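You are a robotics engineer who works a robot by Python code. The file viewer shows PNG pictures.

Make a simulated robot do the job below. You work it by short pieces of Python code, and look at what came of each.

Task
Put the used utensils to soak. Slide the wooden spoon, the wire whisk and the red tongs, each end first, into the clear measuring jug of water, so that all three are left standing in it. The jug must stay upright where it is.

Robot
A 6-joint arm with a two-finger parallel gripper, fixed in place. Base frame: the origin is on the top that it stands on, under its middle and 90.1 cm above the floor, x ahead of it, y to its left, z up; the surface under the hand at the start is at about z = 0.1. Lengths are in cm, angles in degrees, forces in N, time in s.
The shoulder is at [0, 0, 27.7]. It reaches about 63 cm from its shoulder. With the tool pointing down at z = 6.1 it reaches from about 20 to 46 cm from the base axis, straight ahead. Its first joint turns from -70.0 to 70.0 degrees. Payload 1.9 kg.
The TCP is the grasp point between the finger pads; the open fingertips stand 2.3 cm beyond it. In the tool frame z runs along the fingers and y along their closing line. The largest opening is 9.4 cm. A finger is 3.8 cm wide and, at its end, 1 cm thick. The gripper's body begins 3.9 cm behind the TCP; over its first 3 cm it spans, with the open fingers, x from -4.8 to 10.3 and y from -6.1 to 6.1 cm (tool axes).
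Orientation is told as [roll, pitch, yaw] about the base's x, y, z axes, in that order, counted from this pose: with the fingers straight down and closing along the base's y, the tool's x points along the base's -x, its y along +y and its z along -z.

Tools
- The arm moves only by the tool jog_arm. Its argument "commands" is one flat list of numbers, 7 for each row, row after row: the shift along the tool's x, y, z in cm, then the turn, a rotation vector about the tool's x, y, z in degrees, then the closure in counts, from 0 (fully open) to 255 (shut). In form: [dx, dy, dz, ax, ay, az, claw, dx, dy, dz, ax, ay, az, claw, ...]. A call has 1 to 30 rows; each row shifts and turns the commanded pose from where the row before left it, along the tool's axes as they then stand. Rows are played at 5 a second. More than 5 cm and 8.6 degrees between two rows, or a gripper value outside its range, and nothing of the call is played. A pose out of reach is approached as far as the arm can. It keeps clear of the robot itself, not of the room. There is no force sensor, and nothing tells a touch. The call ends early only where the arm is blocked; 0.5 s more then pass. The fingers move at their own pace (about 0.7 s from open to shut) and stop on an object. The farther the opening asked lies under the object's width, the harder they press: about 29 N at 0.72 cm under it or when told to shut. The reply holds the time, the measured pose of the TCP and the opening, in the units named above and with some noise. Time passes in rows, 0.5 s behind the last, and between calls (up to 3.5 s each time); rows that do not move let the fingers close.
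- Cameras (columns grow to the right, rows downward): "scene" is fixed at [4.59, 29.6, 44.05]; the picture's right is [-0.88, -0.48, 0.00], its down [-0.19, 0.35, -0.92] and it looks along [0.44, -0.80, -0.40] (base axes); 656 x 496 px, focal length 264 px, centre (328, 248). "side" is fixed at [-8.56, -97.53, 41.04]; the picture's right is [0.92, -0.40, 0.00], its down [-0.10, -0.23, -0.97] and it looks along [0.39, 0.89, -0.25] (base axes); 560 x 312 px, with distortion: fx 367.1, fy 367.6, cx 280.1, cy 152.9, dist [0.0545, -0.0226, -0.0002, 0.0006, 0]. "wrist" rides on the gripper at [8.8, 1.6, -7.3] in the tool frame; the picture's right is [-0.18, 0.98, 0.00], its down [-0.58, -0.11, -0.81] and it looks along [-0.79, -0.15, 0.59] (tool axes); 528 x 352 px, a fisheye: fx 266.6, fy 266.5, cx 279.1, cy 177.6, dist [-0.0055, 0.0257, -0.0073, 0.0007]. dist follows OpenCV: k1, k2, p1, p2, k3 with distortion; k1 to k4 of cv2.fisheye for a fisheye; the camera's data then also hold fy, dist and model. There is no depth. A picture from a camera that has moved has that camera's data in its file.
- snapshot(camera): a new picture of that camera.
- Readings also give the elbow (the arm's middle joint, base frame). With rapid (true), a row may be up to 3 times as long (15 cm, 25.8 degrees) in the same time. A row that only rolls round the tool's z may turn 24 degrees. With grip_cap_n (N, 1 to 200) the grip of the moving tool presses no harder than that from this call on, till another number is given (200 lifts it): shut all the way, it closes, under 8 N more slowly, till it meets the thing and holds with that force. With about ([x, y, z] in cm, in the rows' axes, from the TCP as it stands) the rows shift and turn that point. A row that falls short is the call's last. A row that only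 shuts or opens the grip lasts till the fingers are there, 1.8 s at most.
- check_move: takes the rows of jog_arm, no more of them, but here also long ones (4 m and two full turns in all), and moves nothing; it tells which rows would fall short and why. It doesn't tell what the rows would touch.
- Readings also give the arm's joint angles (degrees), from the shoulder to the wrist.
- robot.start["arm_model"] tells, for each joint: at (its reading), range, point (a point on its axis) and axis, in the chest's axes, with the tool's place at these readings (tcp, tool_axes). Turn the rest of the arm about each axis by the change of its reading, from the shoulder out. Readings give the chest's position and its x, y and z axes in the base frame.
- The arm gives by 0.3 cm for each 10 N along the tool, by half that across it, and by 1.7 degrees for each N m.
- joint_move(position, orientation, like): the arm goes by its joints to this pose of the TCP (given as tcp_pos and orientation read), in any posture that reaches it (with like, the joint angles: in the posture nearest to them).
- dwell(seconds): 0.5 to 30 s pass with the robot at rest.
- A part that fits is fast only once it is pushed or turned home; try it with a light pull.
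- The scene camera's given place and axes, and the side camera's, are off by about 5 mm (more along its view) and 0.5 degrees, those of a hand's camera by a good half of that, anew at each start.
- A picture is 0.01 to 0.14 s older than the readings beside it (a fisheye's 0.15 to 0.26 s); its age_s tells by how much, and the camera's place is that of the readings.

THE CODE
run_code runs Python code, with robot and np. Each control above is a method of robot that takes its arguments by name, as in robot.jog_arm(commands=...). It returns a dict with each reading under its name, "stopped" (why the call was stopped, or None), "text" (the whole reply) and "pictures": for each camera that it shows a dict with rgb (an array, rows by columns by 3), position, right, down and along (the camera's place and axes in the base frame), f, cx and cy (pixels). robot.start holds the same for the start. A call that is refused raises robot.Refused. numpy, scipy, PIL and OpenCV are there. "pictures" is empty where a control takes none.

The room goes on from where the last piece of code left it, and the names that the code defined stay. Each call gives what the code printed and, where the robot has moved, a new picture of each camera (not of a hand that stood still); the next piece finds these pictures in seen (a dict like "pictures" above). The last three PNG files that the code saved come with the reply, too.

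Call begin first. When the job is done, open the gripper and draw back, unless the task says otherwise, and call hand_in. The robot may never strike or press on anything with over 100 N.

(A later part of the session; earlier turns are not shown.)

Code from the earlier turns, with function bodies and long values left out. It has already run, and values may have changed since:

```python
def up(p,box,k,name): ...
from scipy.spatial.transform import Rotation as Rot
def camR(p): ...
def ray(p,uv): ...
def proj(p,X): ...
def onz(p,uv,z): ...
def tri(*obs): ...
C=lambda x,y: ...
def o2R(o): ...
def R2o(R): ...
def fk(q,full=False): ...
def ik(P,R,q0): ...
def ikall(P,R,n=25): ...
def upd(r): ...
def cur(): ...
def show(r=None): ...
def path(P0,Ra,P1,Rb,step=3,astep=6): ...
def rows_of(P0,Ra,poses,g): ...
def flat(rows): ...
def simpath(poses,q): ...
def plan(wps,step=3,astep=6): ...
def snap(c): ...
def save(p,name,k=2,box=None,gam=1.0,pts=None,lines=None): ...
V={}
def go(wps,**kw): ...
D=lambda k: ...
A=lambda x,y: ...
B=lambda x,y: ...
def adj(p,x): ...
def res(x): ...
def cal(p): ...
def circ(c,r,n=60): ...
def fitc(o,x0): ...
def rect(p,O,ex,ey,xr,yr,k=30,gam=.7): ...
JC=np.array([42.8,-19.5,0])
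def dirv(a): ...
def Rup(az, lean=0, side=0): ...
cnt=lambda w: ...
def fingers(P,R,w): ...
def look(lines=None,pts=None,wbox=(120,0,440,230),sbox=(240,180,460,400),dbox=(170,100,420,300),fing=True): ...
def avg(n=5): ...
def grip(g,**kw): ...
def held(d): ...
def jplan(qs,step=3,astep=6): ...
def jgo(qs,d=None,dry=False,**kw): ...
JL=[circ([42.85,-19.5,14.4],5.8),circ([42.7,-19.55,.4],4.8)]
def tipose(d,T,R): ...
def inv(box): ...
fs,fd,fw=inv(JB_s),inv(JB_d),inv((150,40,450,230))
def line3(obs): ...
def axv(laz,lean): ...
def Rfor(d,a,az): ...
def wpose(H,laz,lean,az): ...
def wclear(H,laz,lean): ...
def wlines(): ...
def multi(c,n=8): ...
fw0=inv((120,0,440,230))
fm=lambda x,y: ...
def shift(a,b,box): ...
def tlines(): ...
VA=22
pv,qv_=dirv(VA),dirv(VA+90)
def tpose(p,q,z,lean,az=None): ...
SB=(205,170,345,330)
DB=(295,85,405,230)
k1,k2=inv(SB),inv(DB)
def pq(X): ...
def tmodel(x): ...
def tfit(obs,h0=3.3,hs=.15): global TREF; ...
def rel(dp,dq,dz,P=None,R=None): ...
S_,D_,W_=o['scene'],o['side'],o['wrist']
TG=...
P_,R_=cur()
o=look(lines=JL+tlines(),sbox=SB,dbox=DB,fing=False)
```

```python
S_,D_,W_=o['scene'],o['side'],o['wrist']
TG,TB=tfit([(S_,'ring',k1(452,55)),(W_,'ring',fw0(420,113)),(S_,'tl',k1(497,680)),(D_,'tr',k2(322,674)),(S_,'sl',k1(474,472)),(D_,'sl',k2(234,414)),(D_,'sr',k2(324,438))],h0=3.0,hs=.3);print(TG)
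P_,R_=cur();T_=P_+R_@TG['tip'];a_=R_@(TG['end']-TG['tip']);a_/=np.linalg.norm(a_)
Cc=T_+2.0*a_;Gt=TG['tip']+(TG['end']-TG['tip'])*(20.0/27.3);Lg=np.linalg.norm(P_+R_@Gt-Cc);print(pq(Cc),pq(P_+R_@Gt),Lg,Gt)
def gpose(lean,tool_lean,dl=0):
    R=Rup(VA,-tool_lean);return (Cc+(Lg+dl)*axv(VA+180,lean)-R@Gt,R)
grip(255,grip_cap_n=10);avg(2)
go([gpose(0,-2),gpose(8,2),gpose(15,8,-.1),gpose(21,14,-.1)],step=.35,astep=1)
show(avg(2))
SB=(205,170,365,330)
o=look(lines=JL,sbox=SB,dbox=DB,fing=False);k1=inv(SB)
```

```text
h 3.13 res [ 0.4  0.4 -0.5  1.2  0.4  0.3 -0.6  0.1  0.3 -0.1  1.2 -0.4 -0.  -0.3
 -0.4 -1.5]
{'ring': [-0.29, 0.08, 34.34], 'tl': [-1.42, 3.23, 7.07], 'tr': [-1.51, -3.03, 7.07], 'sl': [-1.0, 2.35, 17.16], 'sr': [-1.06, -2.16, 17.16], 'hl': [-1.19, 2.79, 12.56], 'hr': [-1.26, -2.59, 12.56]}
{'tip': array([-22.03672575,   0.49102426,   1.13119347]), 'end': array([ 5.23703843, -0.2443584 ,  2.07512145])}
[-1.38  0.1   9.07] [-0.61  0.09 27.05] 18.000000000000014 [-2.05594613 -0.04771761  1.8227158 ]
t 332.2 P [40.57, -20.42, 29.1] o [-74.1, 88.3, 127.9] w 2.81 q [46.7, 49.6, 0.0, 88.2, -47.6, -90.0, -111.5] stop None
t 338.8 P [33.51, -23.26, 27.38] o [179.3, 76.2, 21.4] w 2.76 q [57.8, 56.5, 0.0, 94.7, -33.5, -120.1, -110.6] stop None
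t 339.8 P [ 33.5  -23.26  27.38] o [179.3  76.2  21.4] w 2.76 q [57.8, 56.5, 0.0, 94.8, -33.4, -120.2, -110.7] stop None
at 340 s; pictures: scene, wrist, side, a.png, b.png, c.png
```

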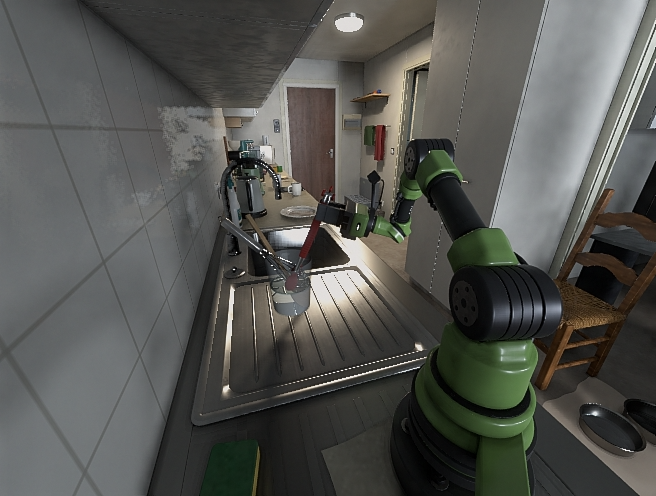

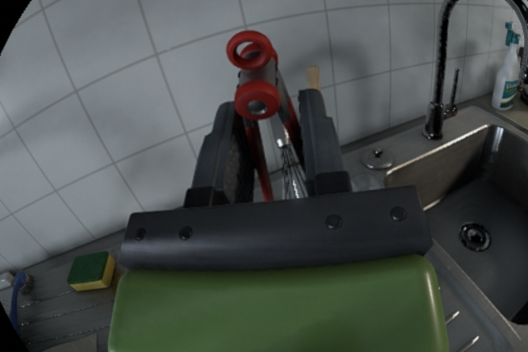

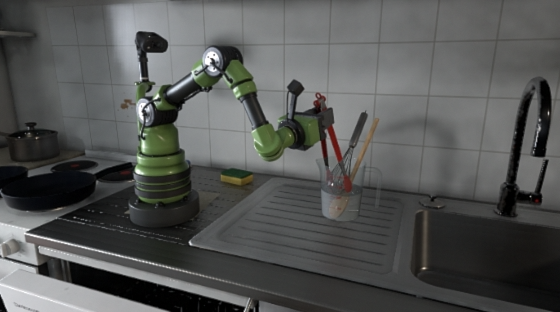

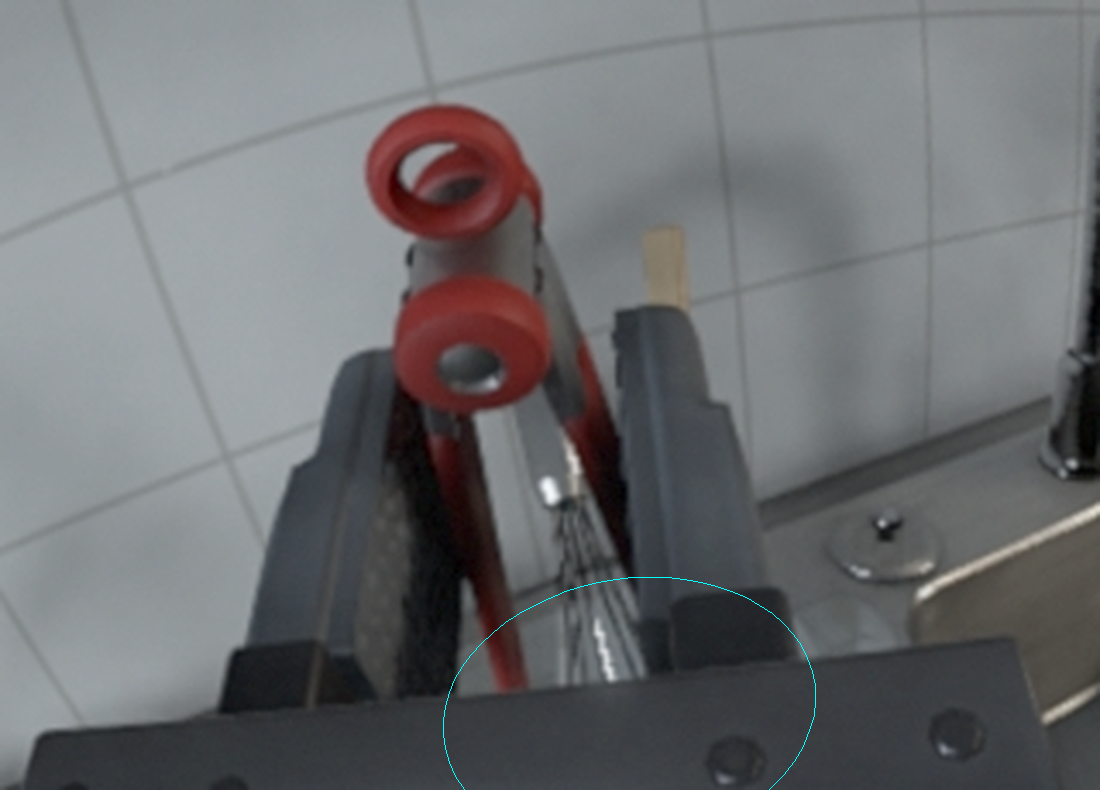

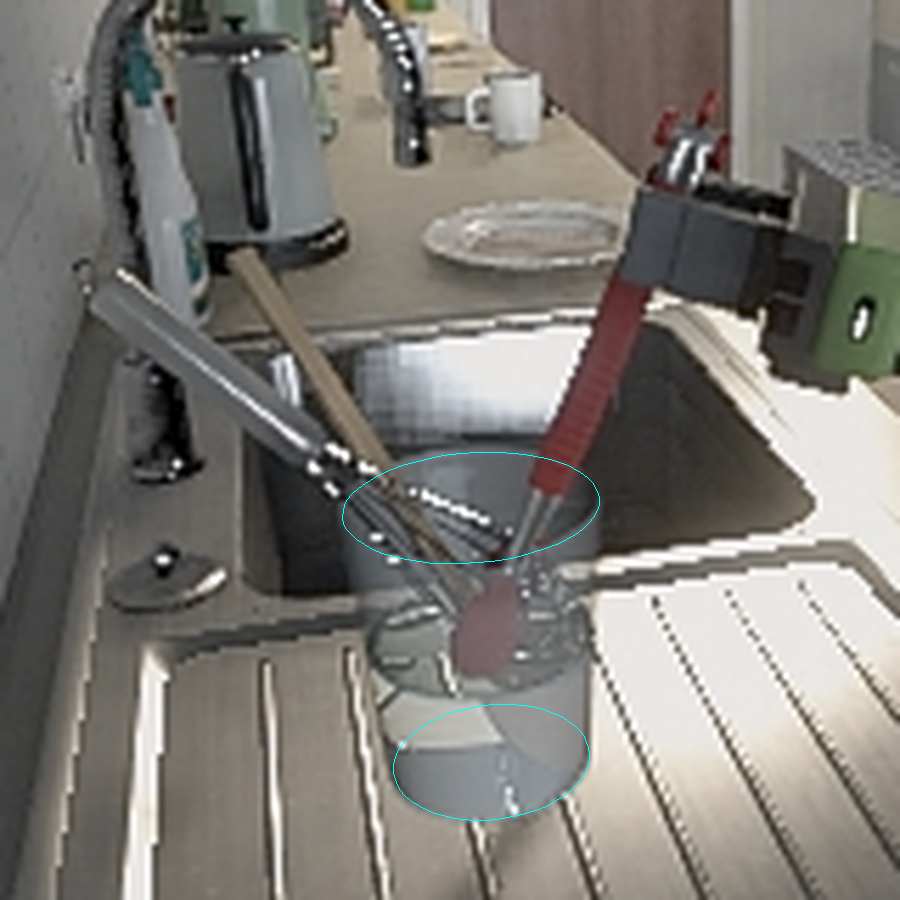

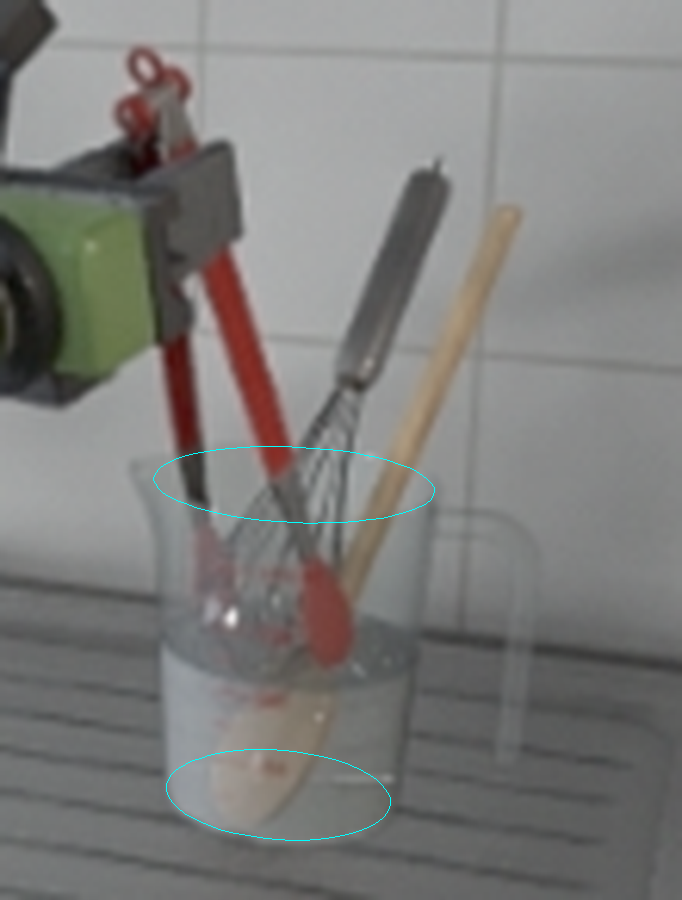

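```python
grip(255,grip_cap_n=3);avg(2)
go([gpose(22.5,16,-.6),gpose(23.5,18,-1.3)],step=.2,astep=.6)
show(avg(2))
o=look(lines=JL,sbox=SB,dbox=DB,fing=False)
```

```text
t 341.2 P [33.5, -23.25, 27.35] o [179.4, 76.2, 21.4] w 2.8 q [57.8, 56.5, 0.0, 94.8, -33.5, -120.1, -110.7] stop None
t 344.7 P [33.1, -23.41, 25.82] o [179.3, 71.5, 21.5] w 2.99 q [57.8, 61.6, 0.0, 92.9, -27.2, -128.3, -108.7] stop None
t 345.7 P [ 33.11 -23.35  25.78] o [179.4   71.7   21.65] w 2.98 q [57.8, 61.7, 0.0, 92.9, -27.3, -128.2, -108.7] stop None
at 346 s; pictures: scene, wrist, side, a.png, b.png, c.png
```

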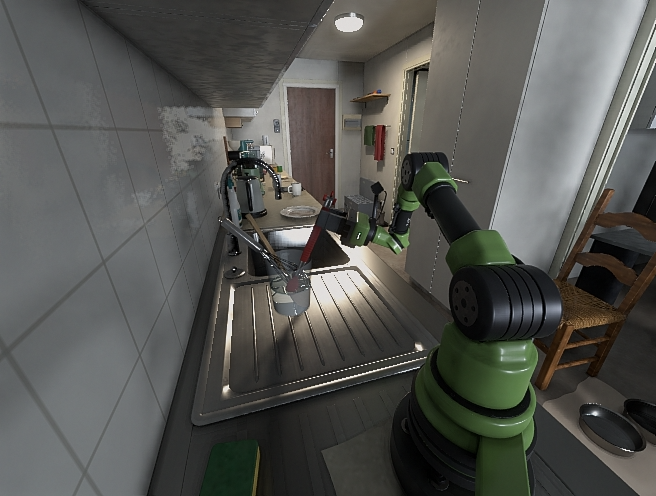

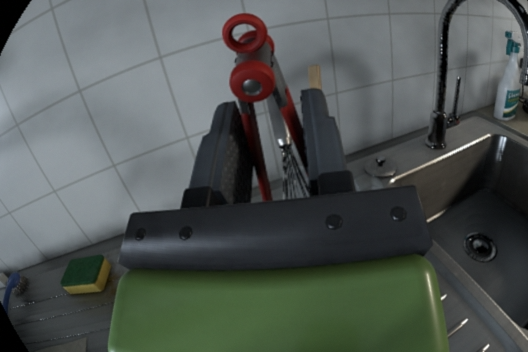

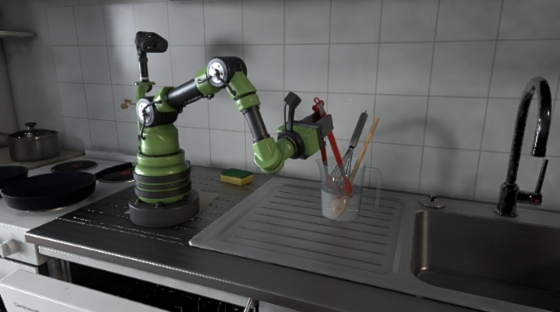

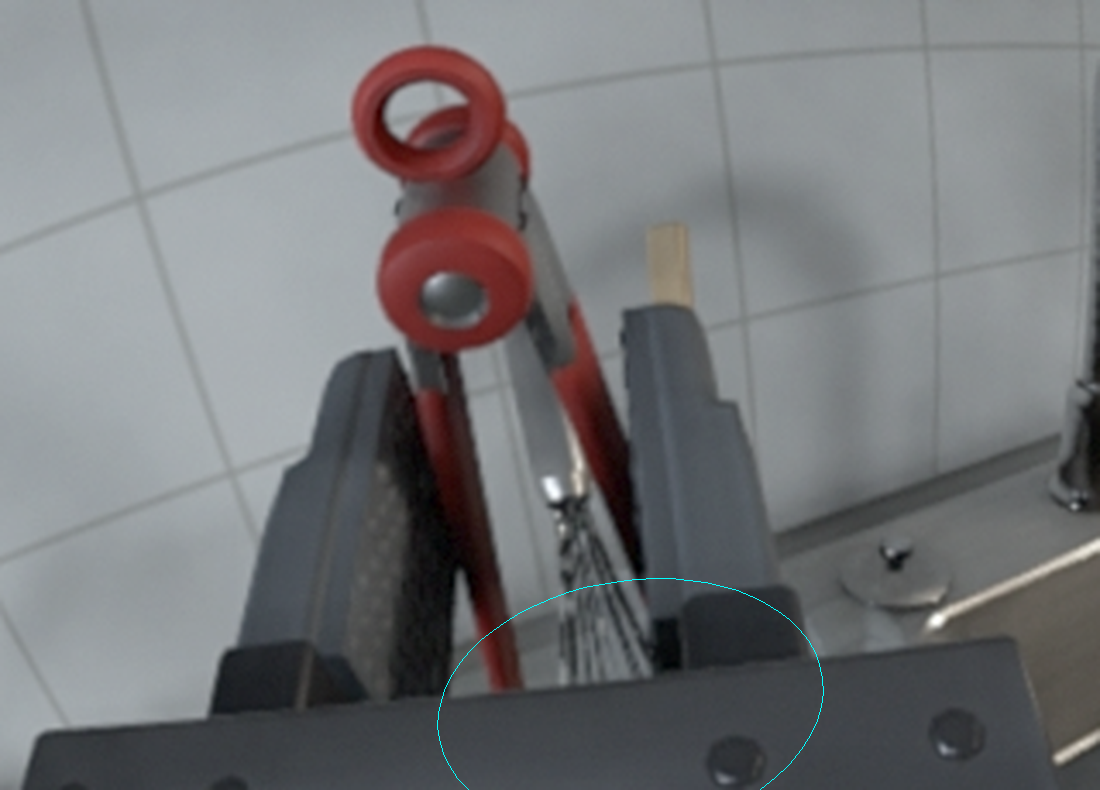

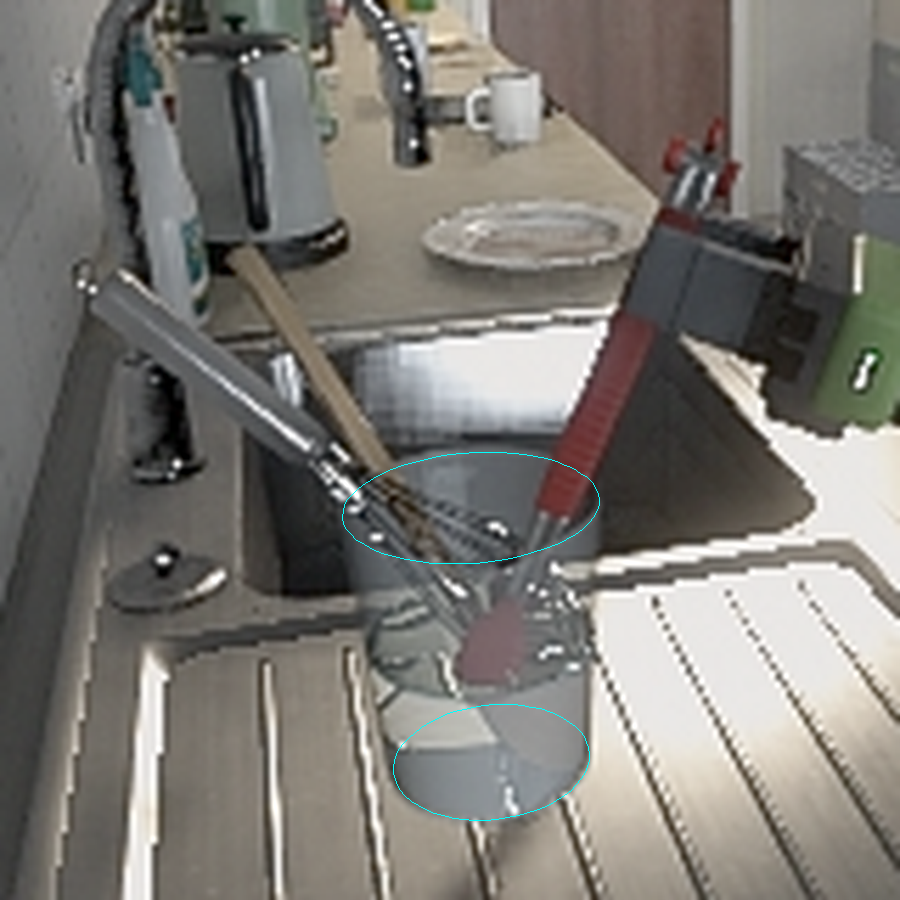

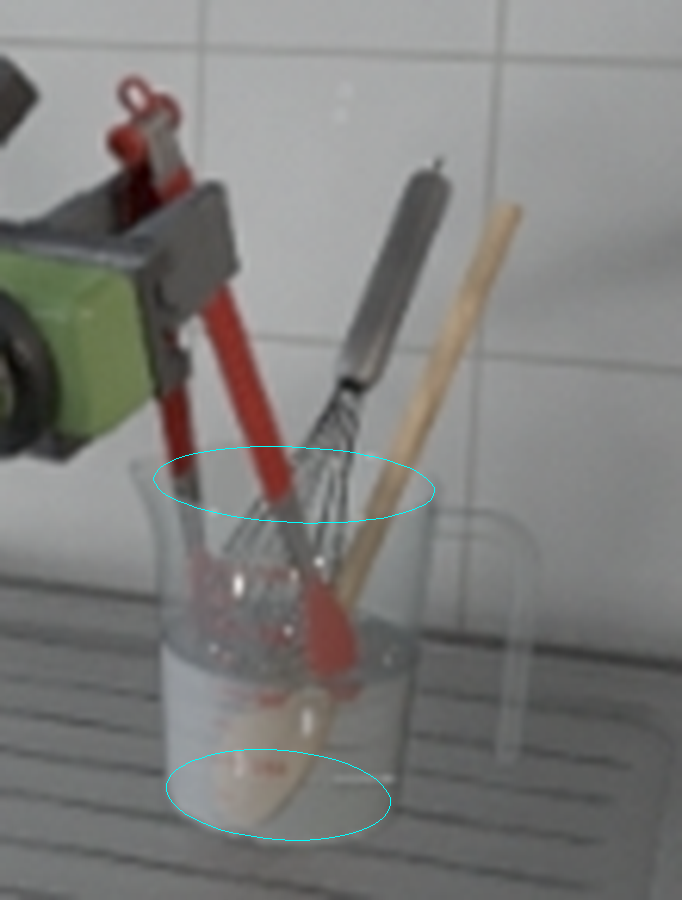

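```python
grip(255,grip_cap_n=1.5)
grip(cnt(3.4));grip(cnt(4.2),grip_cap_n=25)
robot.dwell(seconds=2);show(avg(2))
o=look(lines=JL,sbox=SB,dbox=DB,fing=False)
```

```text
t 347.1 P [33.11, -23.31, 25.77] o [179.7, 71.7, 21.9] w 2.99 q [57.7, 61.7, 0.0, 92.9, -27.3, -128.1, -108.7] stop None
t 348.3 P [33.11, -23.31, 25.77] o [179.7, 71.7, 21.9] w 3.39 q [57.7, 61.7, 0.0, 92.9, -27.3, -128.1, -108.7] stop None
t 349.5 P [33.11, -23.31, 25.77] o [179.7, 71.7, 21.9] w 4.18 q [57.7, 61.7, 0.0, 92.9, -27.3, -128.1, -108.7] stop None
t 352.5 P [ 33.11 -23.31  25.77] o [179.7  71.7  21.9] w 4.18 q [57.8, 61.7, 0.0, 92.9, -27.3, -128.1, -108.7] stop None
at 353 s; pictures: scene, wrist, side, a.png, b.png, c.png
```

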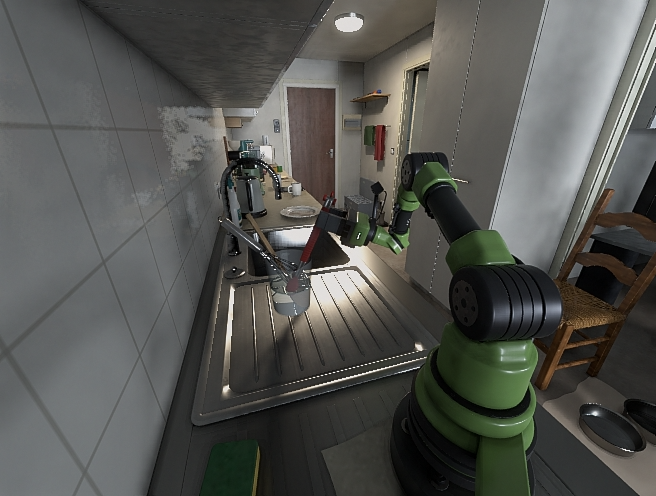

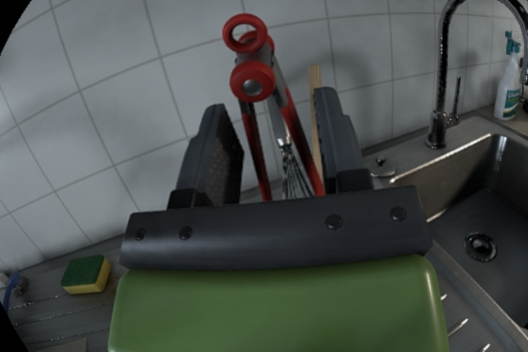

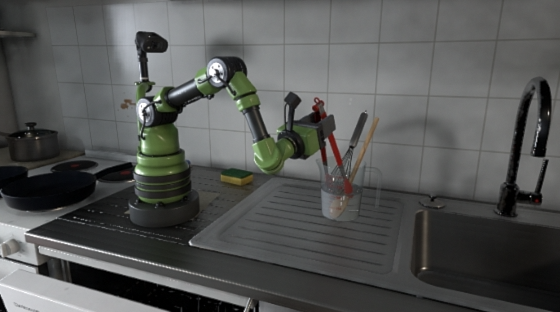

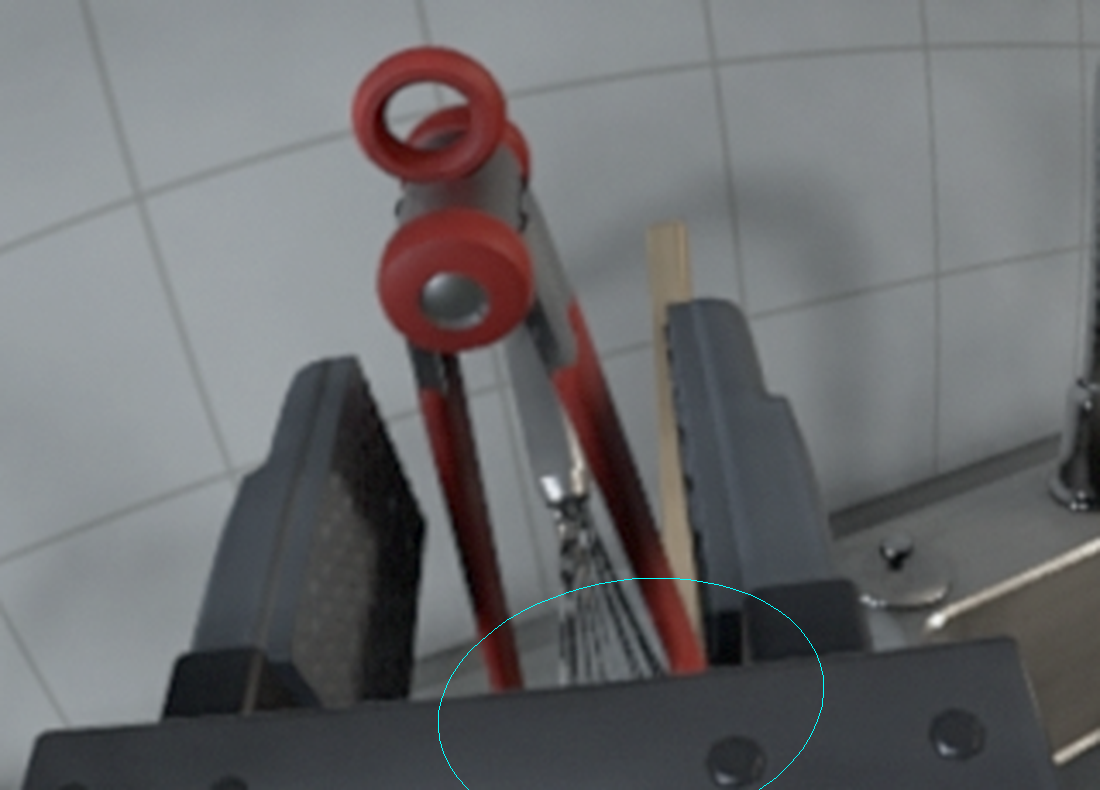

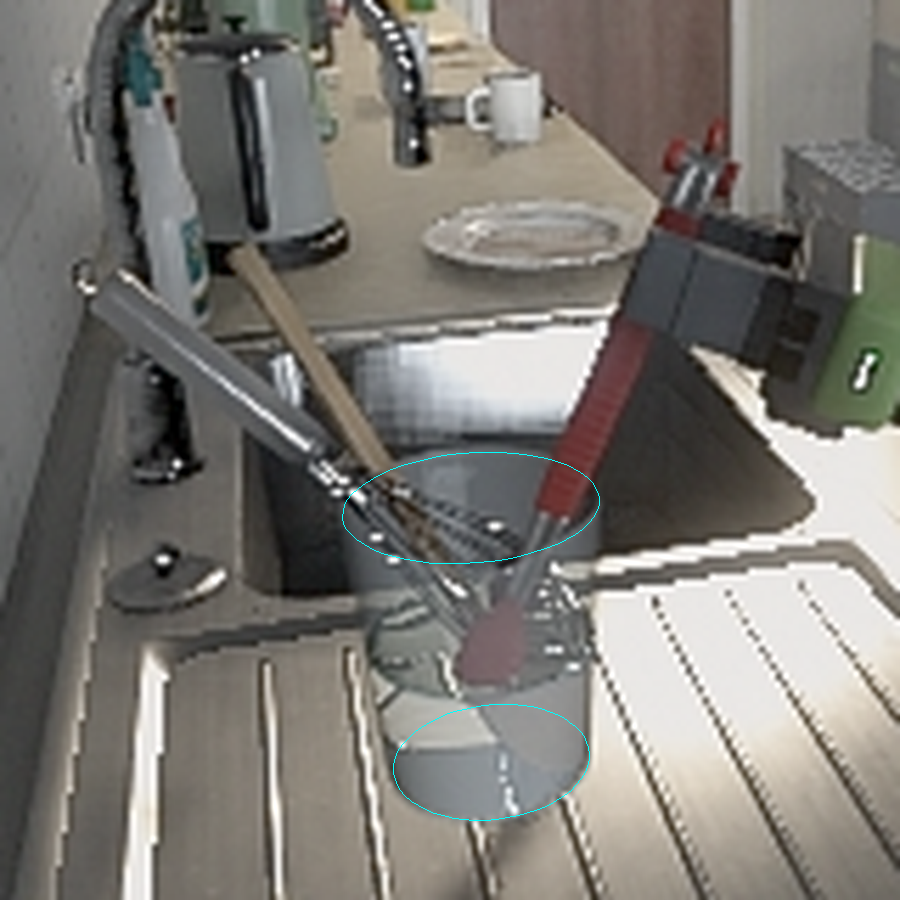

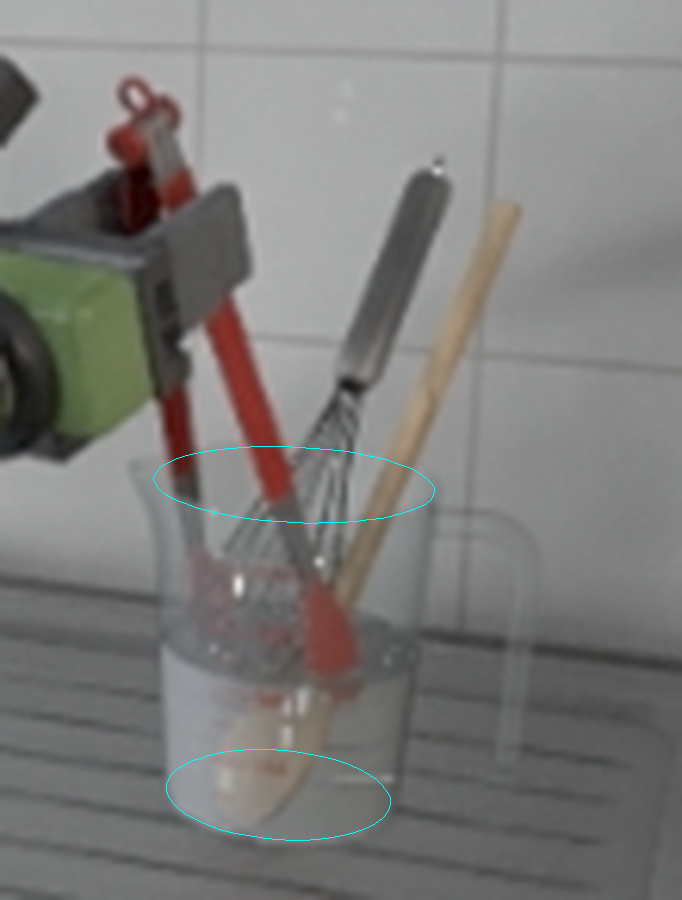

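```python
grip(cnt(7));avg(2);P_,R_=cur()
go([(P_-4.5*R_[:,2]+[0,0,2],R_)],step=.8)
P_,R_=cur()
W=[(P_+[-1,1.5,9],Rup(10,0)),(np.array([33,-15,39.]),Rup(-10,15)),(np.array([39,-13,35.]),Rup(-25,30))]
go(W,step=2,astep=4,dry=True)
```

```text
t 354.2 P [33.11, -23.31, 25.77] o [179.7, 71.7, 21.9] w 6.97 q [57.7, 61.7, 0.0, 92.9, -27.3, -128.1, -108.7] stop None
t 357.0 P [29.27, -24.97, 26.31] o [179.6, 71.7, 21.8] w 6.97 q [65.0, 59.9, 0.0, 95.4, -30.4, -133.5, -105.2] stop None
rows 19 bad [(17, 0.96), (18, 1.87)]
[  65.2   54.6    0.    99.9  -33.9 -127.3 -108.6] 0.0
[  65.8   43.7    0.   107.2  -40.1 -115.4 -112.4] 0.0
[  66.    32.9    0.   111.7  -46.1 -103.3 -112.8] 0.0
[  63.    23.3    0.   116.7  -49.2  -90.3 -114.4] 0.0
[  55.9   14.8    0.   122.5  -48.3  -75.  -118.7] 0.0
[  46.7    7.4    0.   125.2  -46.9  -56.9 -122.8] 0.0
[  35.5    1.9    0.   124.5  -44.1  -36.2 -128.8] 0.0
[  27.5    4.6    0.   121.1  -33.1  -22.2 -141.2] 0.0
[  20.6    8.5    0.   115.8   -2.5  -10.9 -172. ] 0.04
[  19.5   13.3    0.   108.7   -4.3   -1.6 -172. ] 1.87
[  19.5   13.3    0.   108.7   -4.3   -1.6 -172. ] 1.87
would fall short: row 18, 19 (row 18: joint 6 at its end (1 is at the shoulder); short by 1.1 cm and 3.0 degrees; another posture of the arm reaches the last pose)
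at 357 s; pictures: scene, wrist, side
```

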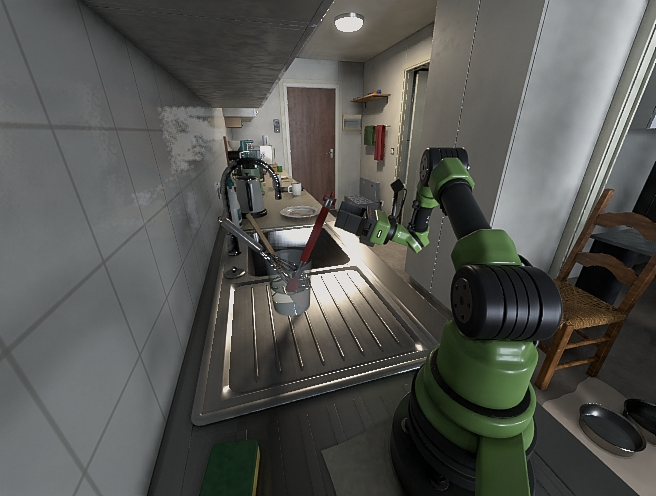

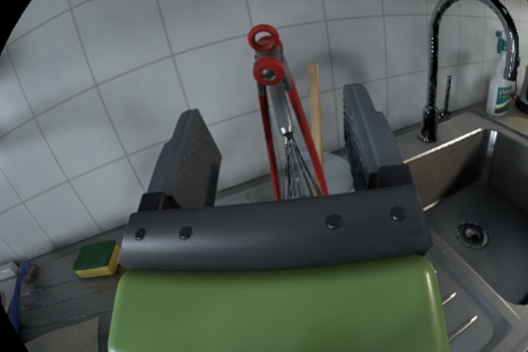

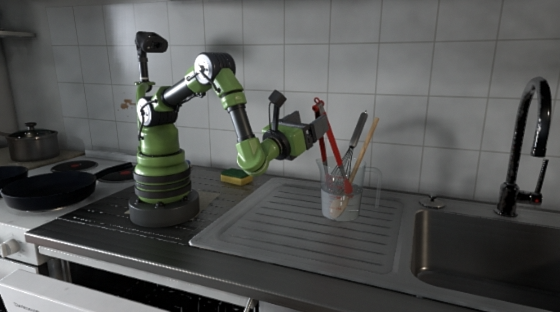

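```python
P_,R_=cur()
W=[(P_+[-.3,0,11.5],Rup(19,0)),(np.array([31,-18,39.]),Rup(0,10)),(np.array([35,-13,37.]),Rup(-8,25)),(np.array([37,-13.5,33.]),Rup(-8,28))]
go(W,step=1.5,astep=4,dry=True)
go(W,step=1.5,astep=4,g=0)
show(avg(2))
o=look(lines=JL,wbox=(150,0,450,230),sbox=SB,dbox=DB,fing=False);V['s3']=o
```

```text
rows 22 bad []
[  65.2   56.     0.    97.   -33.5 -129.1 -105.9] 0.0
[  65.8   48.2    0.    99.1  -39.5 -121.1 -105.5] 0.0
[  66.2   41.     0.    99.4  -45.4 -113.8 -102.8] 0.0
[  66.5   34.6    0.    97.6  -51.3 -107.4  -98.1] 0.0
[ 65.   27.6   0.  101.7 -55.4 -98.3 -99.2] 0.0
[  60.7   19.4    0.   111.3  -56.   -85.3 -106.1] 0.0
[  54.8   11.6    0.   118.7  -55.1  -71.  -112. ] 0.0
[  46.8    6.5    0.   121.9  -55.5  -55.3 -116. ] 0.0
[  37.8    4.7    0.   121.3  -58.5  -39.1 -116.9] 0.0
[  28.5    4.7    0.   118.7  -64.4  -22.9 -114.2] 0.0
[  27.5   10.3    0.   118.2  -54.8  -23.1 -124.2] 0.0
[  27.1   13.2    0.   117.7  -50.6  -23.4 -128.4] 0.0
every row is in reach
t 362.0 P [37.09, -13.56, 33.03] o [0.3, 61.6, 172.0] w 9.37 q [26.9, 13.1, 0.0, 117.5, -51.5, -22.6, -127.9] stop None
t 363.0 P [ 37.1  -13.58  33.01] o [  0.2  61.6 172. ] w 9.37 q [26.9, 13.1, 0.0, 117.4, -51.6, -22.6, -127.8] stop None
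at 364 s; pictures: scene, wrist, side, a.png, b.png, c.png
```

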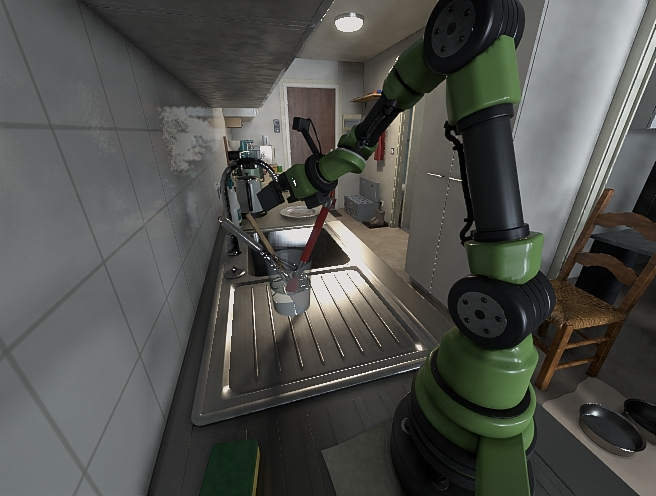

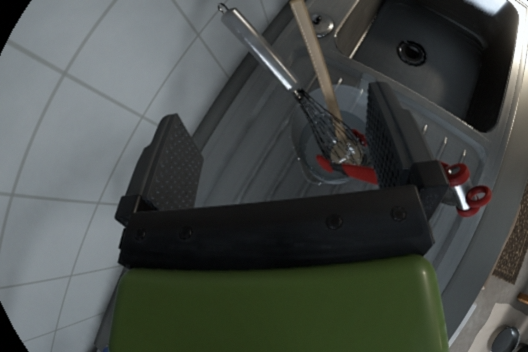

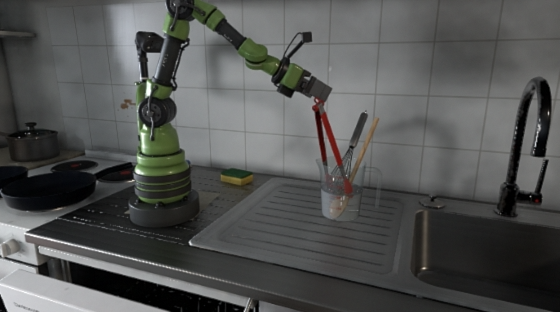

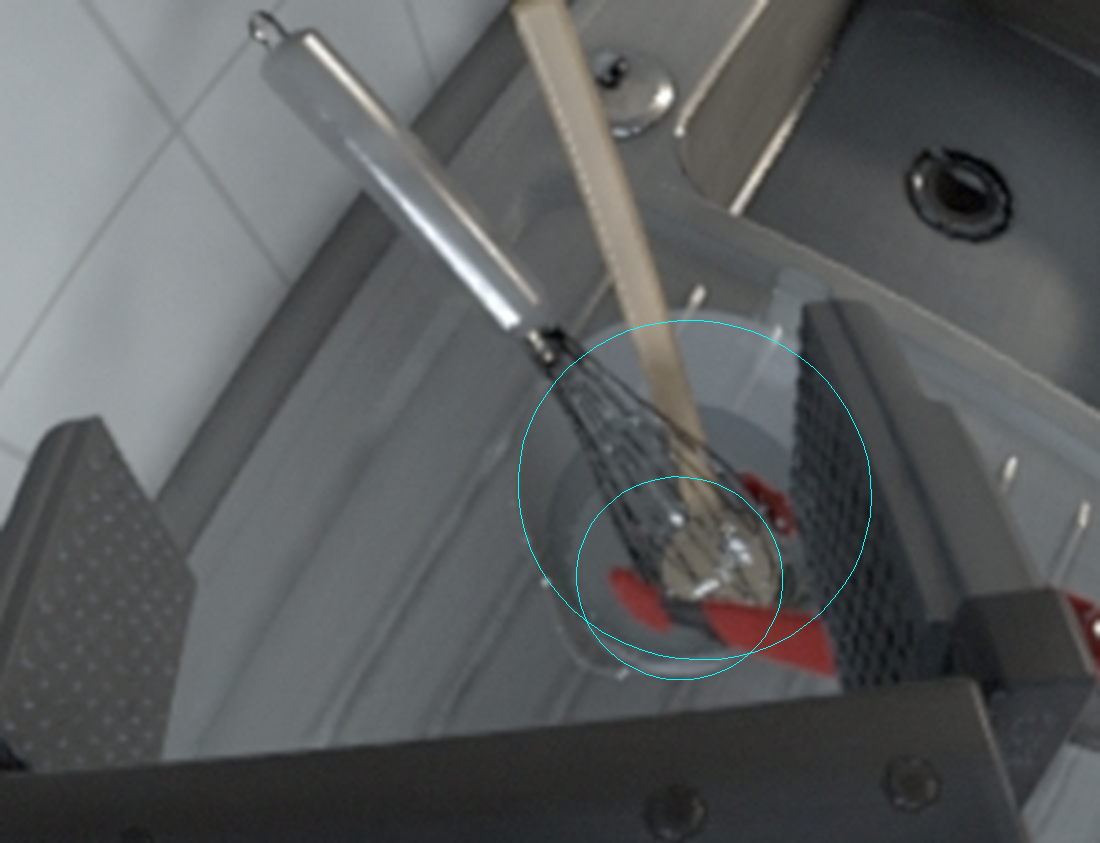

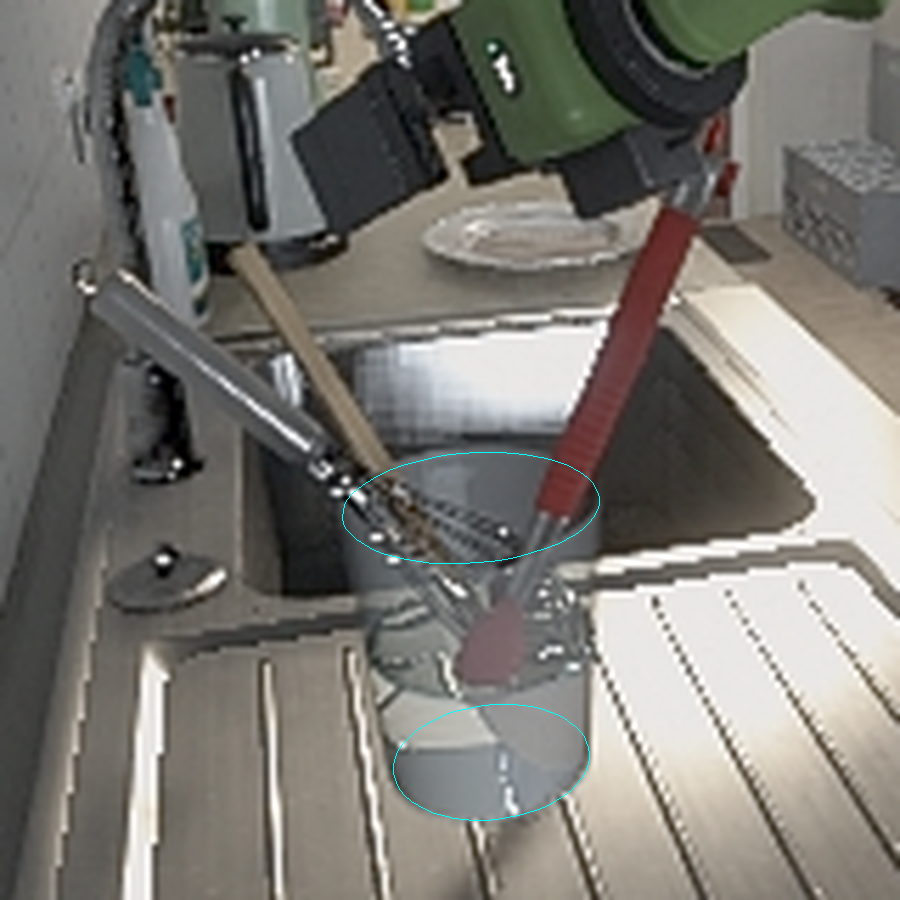

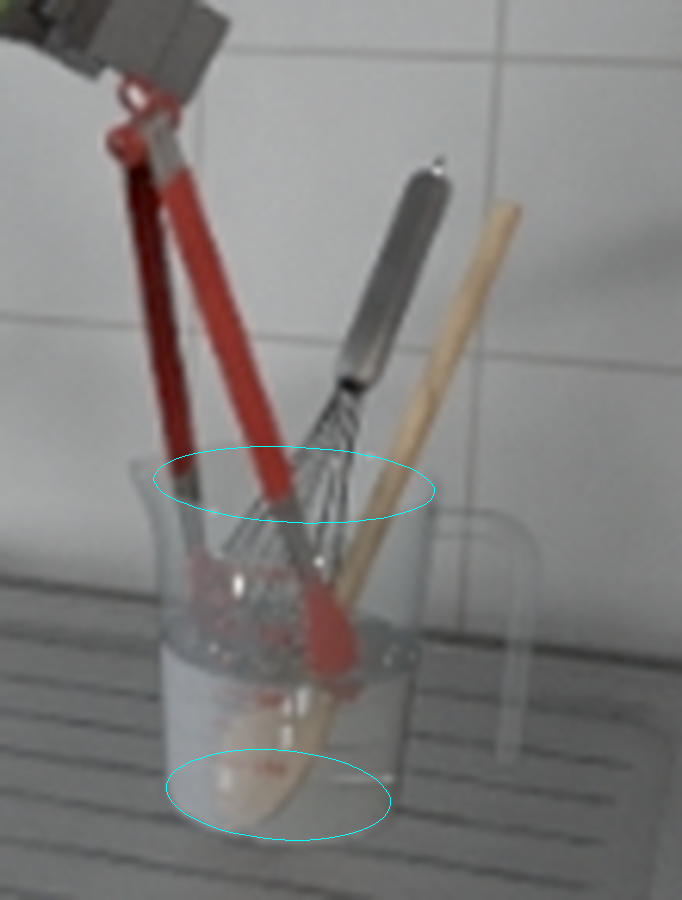

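```python
S_,D_,W_=o['scene'],o['side'],o['wrist']
se=tri((S_,k1(240,250)),(D_,k2(510,205)),(W_,fw(538,-3)));print('spoon end',se,pq(se[0]))
Ls=line3([(S_,k1(240,250),k1(440,555)),(D_,k2(510,205),k2(348,595)),(W_,fw(540,0),fw(703,500))])
for z in(.6,4,7,14.4,20,24):print(pq(Ls(z)),(Ls(z)-JC).round(2))
sa_=Ls(20)-Ls(10);sa_/=np.linalg.norm(sa_);print('spoon lean',np.degrees(np.arccos(sa_[2])),np.degrees(np.arctan2(sa_[1],sa_[0])))
SE=Ls(se[0][2]);print('tip',pq(SE-28.7*sa_))
we_=tri((S_,k1(103,290)),(D_,k2(433,178)),(W_,fw(287,50)));wn_=tri((S_,k1(312,445)),(D_,k2(352,378)),(W_,fw(530,320)));print(pq(we_[0]),we_[1],pq(wn_[0]),wn_[1])
wa=we_[0]-wn_[0];wa/=np.linalg.norm(wa);print('whisk lean',np.degrees(np.arccos(wa[2])),'tip',pq(wn_[0]-16.5*wa),'H',pq(wn_[0]-12*wa))
print('tl',pq(tri((S_,k1(470,690)),(W_,fw(617,572)))[0]),'ring',tri((D_,k2(134,95)),(W_,(479,197))))
ring=tri((D_,k2(134,95)),(W_,(479,197)))[0];print(pq(ring))
```

```text
spoon end (array([ 52.58, -17.7 ,  24.6 ]), [1.12, 1.67, 2.5]) [ 9.74 -1.99 24.6 ]
[-2.97 -0.22  0.6 ] [-2.68 -1.31  0.6 ]
[-1.   -0.52  4.  ] [-0.73 -0.86  4.  ]
[ 0.74 -0.8   7.  ] [ 0.98 -0.46  7.  ]
[ 5.03 -1.47 14.4 ] [ 5.21  0.52 14.4 ]
[ 8.27 -1.97 20.  ] [ 8.41  1.27 20.  ]
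[10.59 -2.34 24.  ] [10.7  1.8 24. ]
spoon lean 30.404480190431872 13.116549106970965
tip [-3.41 -0.15 -0.15]
[13.11  4.13 24.68] [1.03, 1.88, 2.6] [ 5.07  2.81 17.52] [1.32, 1.86, 2.7]
whisk lean 48.69909567163589 tip [-7.16  0.79  6.63] H [-3.83  1.34  9.6 ]
tl [-2.8   6.84  9.05] ring (array([ 32.53, -23.68,  31.5 ]), [0.0, 0.0])
[-1.109e+01 -3.000e-02  3.150e+01]
at 364 s; pictures: none, as the robot has not moved
```

```python
fw=inv((150,0,450,230))
se=tri((S_,k1(240,250)),(D_,k2(510,205)),(W_,fw(538,-3)));print('spoon end',se,pq(se[0]))
Ls=line3([(S_,k1(240,250),k1(440,555)),(D_,k2(510,205),k2(348,595)),(W_,fw(540,0),fw(703,500))])
for z in(.6,4,7,14.4,20,24):print(pq(Ls(z)),(Ls(z)-JC).round(2))
sa_=Ls(20)-Ls(10);sa_/=np.linalg.norm(sa_);print('spoon lean',np.degrees(np.arccos(sa_[2])),np.degrees(np.arctan2(sa_[1],sa_[0])))
SE=Ls(se[0][2]);print('tip',pq(SE-28.7*sa_))
we_=tri((S_,k1(103,290)),(D_,k2(433,178)),(W_,fw(287,50)));wn_=tri((S_,k1(312,445)),(D_,k2(352,378)),(W_,fw(530,320)));print(pq(we_[0]),we_[1],pq(wn_[0]),wn_[1])
wa=we_[0]-wn_[0];wa/=np.linalg.norm(wa);print('whisk lean',np.degrees(np.arccos(wa[2])),'tip',pq(wn_[0]-16.5*wa),'H',pq(wn_[0]-12*wa))
t_=tri((S_,k1(470,690)),(W_,fw(617,572)));print('tl',pq(t_[0]),t_[1])
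t_=tri((D_,k2(332,630)),(W_,fw(768,500)));print('right blade',pq(t_[0]),t_[1])
```

```text
spoon end (array([ 54.12, -18.28,  25.16]), [0.06, 0.04, 0.06]) [10.95 -3.11 25.16]
[-3.35 -1.04  0.6 ] [-2.71 -2.22  0.6 ]
[-1.37 -1.33  4.  ] [-0.77 -1.74  4.  ]
[ 0.38 -1.58  7.  ] [ 0.94 -1.32  7.  ]
[ 4.68 -2.2  14.4 ] [ 5.17 -0.29 14.4 ]
[ 7.94 -2.68 20.  ] [ 8.37  0.5  20.  ]
[10.27 -3.01 24.  ] [10.65  1.05 24.  ]
spoon lean 30.457483494607484 13.752635590804966
tip [-3.45 -1.02  0.42]
[14.45  2.98 25.16] [0.16, 0.21, 0.1] [ 6.6   1.52 17.57] [0.13, 0.08, 0.09]
whisk lean 46.45786230665359 tip [-5.16 -0.68  6.2 ] H [-1.95 -0.08  9.3 ]
tl [0.3  2.83 6.22] [0.39, 0.39]
right blade [-1.05 -3.09  8.89] [0.03, 0.03]
at 364 s; pictures: none, as the robot has not moved
```

```python
def unpq(p,q,z): return JC+p*pv+q*qv_+[0,0,z]
def seg(a,b,r,n=30): return [(a+(b-a)*t,r) for t in np.linspace(0,1,n)]
WHI=seg(unpq(6.6,1.5,17.6),unpq(15.5,3.2,26.2),1.1)+seg(unpq(1,.4,12),unpq(6.6,1.5,17.6),1.5)
WLO=seg(unpq(4.4,1.2,14.7),unpq(11,2.5,25.8),1.1)
def tongsobs(T,Rg_):
    out=[]
    for sg in(1,-1): out+=seg(T+sg*3.2*qv_,Rg_+(T-Rg_)*.05+sg*.5*qv_,1.1)
    return out+[(Rg_,1.2),(Rg_+(T-Rg_)*.06,1.9)]
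THI=tongsobs(unpq(.3,0,6.3),ring);TLO=tongsobs(unpq(1.8,0,.7),unpq(-9,0,25.8))
JUG=[(x,.2) for x in circ([42.85,-19.5,14.4],5.8)]
def boxes(w): return [((-1.9,w/2,-3.9),(1.9,w/2+1.5,2.3)),((-1.9,-w/2-1.5,-3.9),(1.9,-w/2,2.3)),((-2.7,-6.1,-10),(2.7,6.1,-3.9)),((-4.8,-2.2,-9.5),(0,2.2,-4.3)),((-4.3,-4.3,-12),(4.3,4.3,-9.5)),((-5,-5,-21),(5,5,-12)),((3,0,-12),(12,3.3,-6))]
def clr(P,R,obs,w):
    X=(np.array([o_[0] for o_ in obs])-P)@R;r=np.array([o_[1] for o_ in obs]);best=(99,0)
    for i,(lo,hi) in enumerate(boxes(w)):
        d=(np.linalg.norm(np.maximum(0,np.maximum(np.array(lo)-X,X-np.array(hi))),axis=1)-r).min()
        if d<best[0]:best=(round(float(d),1),i)
    return best
STIP=SE-28.7*sa_
def sgrasp(az,gam,sg=26.2,dep=1.2):
    R=Rfor(dict(tip=np.array([0,0,0.]),end=np.array([1.,0,0])),sa_,az)@Rot.from_euler('y',-gam,degrees=True).as_matrix()
    P=STIP+sg*sa_-dep*R[:,2];return P,R
def smove(P,R,tip,rimpt,tw=0):
    a=rimpt-tip;a/=np.linalg.norm(a);ax=np.cross(sa_,a);Q=Rot.from_rotvec(a*np.radians(tw)).as_matrix()@Rot.from_rotvec(ax/max(np.linalg.norm(ax),1e-9)*np.arccos(np.clip(sa_@a,-1,1))).as_matrix()
    return tip+Q@(P-STIP),Q@R
SPATH=[(unpq(-1.5,-.2,.65),unpq(4.5,-2.0,14.4)),(unpq(.6,0,.65),unpq(4.5,-1.9,14.4)),(unpq(2.6,-.2,.65),unpq(4.5,-1.8,14.4))]
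for az in(-5,-12,-20,-30):
  for gam in(0,15,25):
    P,R=sgrasp(az,gam);qq,er=ik(P,R,[25,45,0,70,-20,-20,-140])
    out=[(er,clr(P,R,WHI+JUG,3),clr(P,R,THI,3))]
    q0=qq.copy()
    for t_,r_ in SPATH[1:]:
        P2,R2=smove(P,R,t_,r_);qq,er=ik(P2,R2,qq);out.append((er,clr(P2,R2,WHI+WLO+JUG,3),clr(P2,R2,THI,3),clr(P2,R2,TLO,3)))
    print(az,gam,q0.round(0),qq.round(0),out)
```

```text
-5 0 [  23.   54.    0.   70.  -60.  -14. -131.] [  28.   49.    0.   88.  -18.  -47. -146.] [(0.0, (0.8, 1), (0.3, 5)), (0.0, (1.8, 1), (-1.1, 5), (-0.8, 5)), (0.0, (2.4, 1), (-1.1, 5), (-1.9, 5))]
-5 15 [  17.   53.    0.   66.  -29.   11. -172.] [  28.   46.    0.   80.  -57.  -23. -120.] [(3.06, (0.9, 1), (3.1, 5)), (0.0, (1.8, 1), (-0.3, 5), (2.5, 5)), (0.0, (2.4, 1), (-1.1, 5), (0.5, 5))]
-5 25 [  15.   54.    0.   61.  -35.   24. -172.] [  27.   47.    0.   70. -117.  -21.  -60.] [(4.62, (0.9, 1), (5.7, 5)), (4.19, (1.8, 1), (2.0, 5), (4.8, 5)), (0.0, (2.4, 1), (-0.6, 5), (2.9, 5))]
-12 0 [  20.   54.    0.   71.  -20.  -10. -172.] [  25.   48.    0.   90.   -0.  -45. -160.] [(0.82, (0.6, 1), (2.1, 5)), (0.0, (1.7, 1), (0.3, 5), (0.5, 5)), (0.0, (2.5, 1), (-0.6, 5), (-0.2, 5))]
-12 15 [  17.   55.    0.   59.  -32.   19. -172.] [  24.   45.    0.   82.  -27.  -15. -149.] [(0.86, (0.8, 1), (4.7, 5)), (0.8, (1.7, 1), (1.9, 5), (3.1, 5)), (0.0, (2.4, 1), (0.4, 5), (1.5, 5))]
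-12 25 [  15.   57.    0.   54.  -38.   33. -172.] [  21.   45.    0.   75.  -12.    5. -172.] [(2.7, (0.8, 1), (6.6, 5)), (1.95, (1.8, 1), (3.0, 5), (5.2, 5)), (1.75, (2.4, 1), (1.1, 5), (3.4, 5))]
-20 0 [  16.   55.    0.   73. -144.   20.  -59.] [  17.   48.    0.   86. -164.   38.  -31.] [(0.0, (0.3, 1), (3.6, 5)), (0.71, (1.4, 1), (2.0, 5), (2.4, 5)), (2.34, (2.4, 1), (1.1, 2), (1.1, 2))]
-20 15 [  14.   57.    0.   56.  -52.   26. -154.] [  20.   45.    0.   82. -160.   15.  -26.] [(0.0, (0.5, 1), (6.2, 5)), (0.0, (1.6, 1), (3.8, 5), (4.5, 5)), (0.0, (2.5, 1), (2.5, 5), (3.3, 4))]
-20 25 [  13.   61.    0.   43.  -43.   44. -172.] [  20.   45.    0.   73.  -36.   10. -148.] [(0.94, (0.3, 2), (8.0, 5)), (0.0, (1.7, 1), (4.8, 5), (6.4, 5)), (0.0, (2.4, 1), (3.1, 2), (4.7, 4))]
-30 0 [  12.   57.    0.   70. -129.   34.  -79.] [  16.   50.    0.   88. -161.   48.  -37.] [(0.0, (-0.2, 1), (5.4, 5)), (0.0, (0.7, 2), (4.1, 2), (4.1, 2)), (0.0, (1.8, 2), (2.6, 2), (2.7, 2))]
-30 15 [  11.   60.    0.   53.  -73.   38. -137.] [  16.   46.    0.   79. -122.   24.  -63.] [(0.0, (-0.3, 2), (8.0, 5)), (0.0, (0.7, 2), (5.8, 2), (5.8, 2)), (0.0, (2.3, 2), (3.9, 2), (4.1, 2))]
-30 25 [  10.   70.    0.   25.  -55.   61. -171.] [  16.   47.    0.   70.  -67.   23. -118.] [(0.0, (-0.9, 2), (9.4, 2)), (0.0, (0.9, 2), (6.6, 2), (6.9, 2)), (0.0, (2.4, 1), (4.6, 2), (5.1, 2))]
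at 364 s; pictures: none, as the robot has not moved
```

```python
for az,gam in((-22,15),(-25,15),(-25,12),(-25,18)):
    P,R=sgrasp(az,gam,26.7,1.4);qq,er=ik(P,R,[13,58,0,55,-60,30,-147]);print(az,gam,P.round(1),R[:,2].round(2),qq,er,clr(P,R,WHI+JUG,2.7))
    qp,er=ik(P-5*R[:,2],R,qq);print(' pre',qp,er,clr(P-5*R[:,2],R,THI,2.7))
    Pa,Ra=P,R
    for t_,r_ in SPATH:
        P2,R2=smove(P,R,t_,r_)
        for qq,er in simpath(path(Pa,Ra,P2,R2,.5,1),qq):pass
        Pa,Ra=P2,R2;print('   ',qq,er,clr(P2,R2,WHI+WLO+JUG,2),clr(P2,R2,THI,2),clr(P2,R2,TLO,2))
```

```text
-22 15 [ 52.2 -17.9  24.3] [ 0.64 -0.48 -0.6 ] [  13.3   57.3    0.    54.6  -56.1   29.3 -150.9] 0.0 (0.7, 1)
 pre [  10.9   44.9    0.    72.   -66.3   27.9 -137.9] 0.0 (7.7, 2)
    [  15.3   53.4    0.    60.   -55.8   23.  -142.3] 0.0 (0.6, 2) (6.0, 5) (6.5, 5)
    [  17.4   48.5    0.    70.1  -79.    13.6 -109.2] 0.0 (1.9, 2) (4.5, 5) (5.3, 5)
    [  19.4   44.1    0.    81.9 -146.6   15.3  -38.5] 0.0 (3.1, 1) (3.0, 2) (3.8, 2)
-25 15 [ 52.3 -17.8  24.3] [ 0.62 -0.53 -0.58] [  12.1   58.1    0.    53.7  -62.9   32.5 -145. ] 0.0 (0.5, 2)
 pre [   9.3   45.8    0.    71.2  -72.5   32.  -132.5] 0.0 (8.2, 2)
    [  14.    54.1    0.    59.1  -63.2   26.8 -135.9] 0.0 (0.3, 2) (6.6, 5) (7.1, 5)
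    [  16.1   49.     0.    69.3  -82.6   18.3 -106.6] 0.0 (1.6, 2) (5.2, 5) (5.8, 2)
    [  18.    44.5    0.    81.2 -133.4   18.2  -51.4] 0.0 (3.1, 1) (3.4, 2) (4.0, 2)
-25 12 [ 52.2 -17.8  24.2] [ 0.66 -0.53 -0.54] [  12.3   56.9    0.    58.5  -73.    28.  -132.4] 0.0 (0.6, 1)
 pre [   9.5   44.9    0.    76.   -85.    28.7 -118.2] 0.0 (7.8, 2)
    [  14.1   53.2    0.    63.2  -76.6   23.1 -120.6] 0.0 (0.3, 2) (6.1, 5) (6.5, 5)
    [  16.1   48.7    0.    72.5 -103.8   18.2  -85.4] 0.0 (1.5, 2) (4.9, 5) (5.4, 2)
    [  17.9   44.7    0.    83.5 -146.4   23.   -40.7] 0.0 (3.0, 1) (3.1, 2) (3.6, 2)
-25 18 [ 52.3 -17.8  24.3] [ 0.58 -0.52 -0.62] [  12.    59.8    0.    48.1  -55.7   38.3 -155.6] 0.0 (0.4, 2)
 pre [   9.2   47.2    0.    65.8  -63.1   36.8 -144.7] 0.0 (8.7, 2)
    [  14.    55.3    0.    54.3  -53.8   31.9 -148.1] 0.0 (0.4, 2) (7.1, 5) (7.6, 5)
    [  16.1   49.6    0.    65.7  -64.4   20.9 -126.2] 0.0 (1.6, 2) (5.5, 2) (6.3, 2)
    [  18.1   44.4    0.    78.6 -113.4   14.7  -69.6] 0.0 (3.1, 1) (3.5, 2) (4.4, 2)
at 364 s; pictures: none, as the robot has not moved
```

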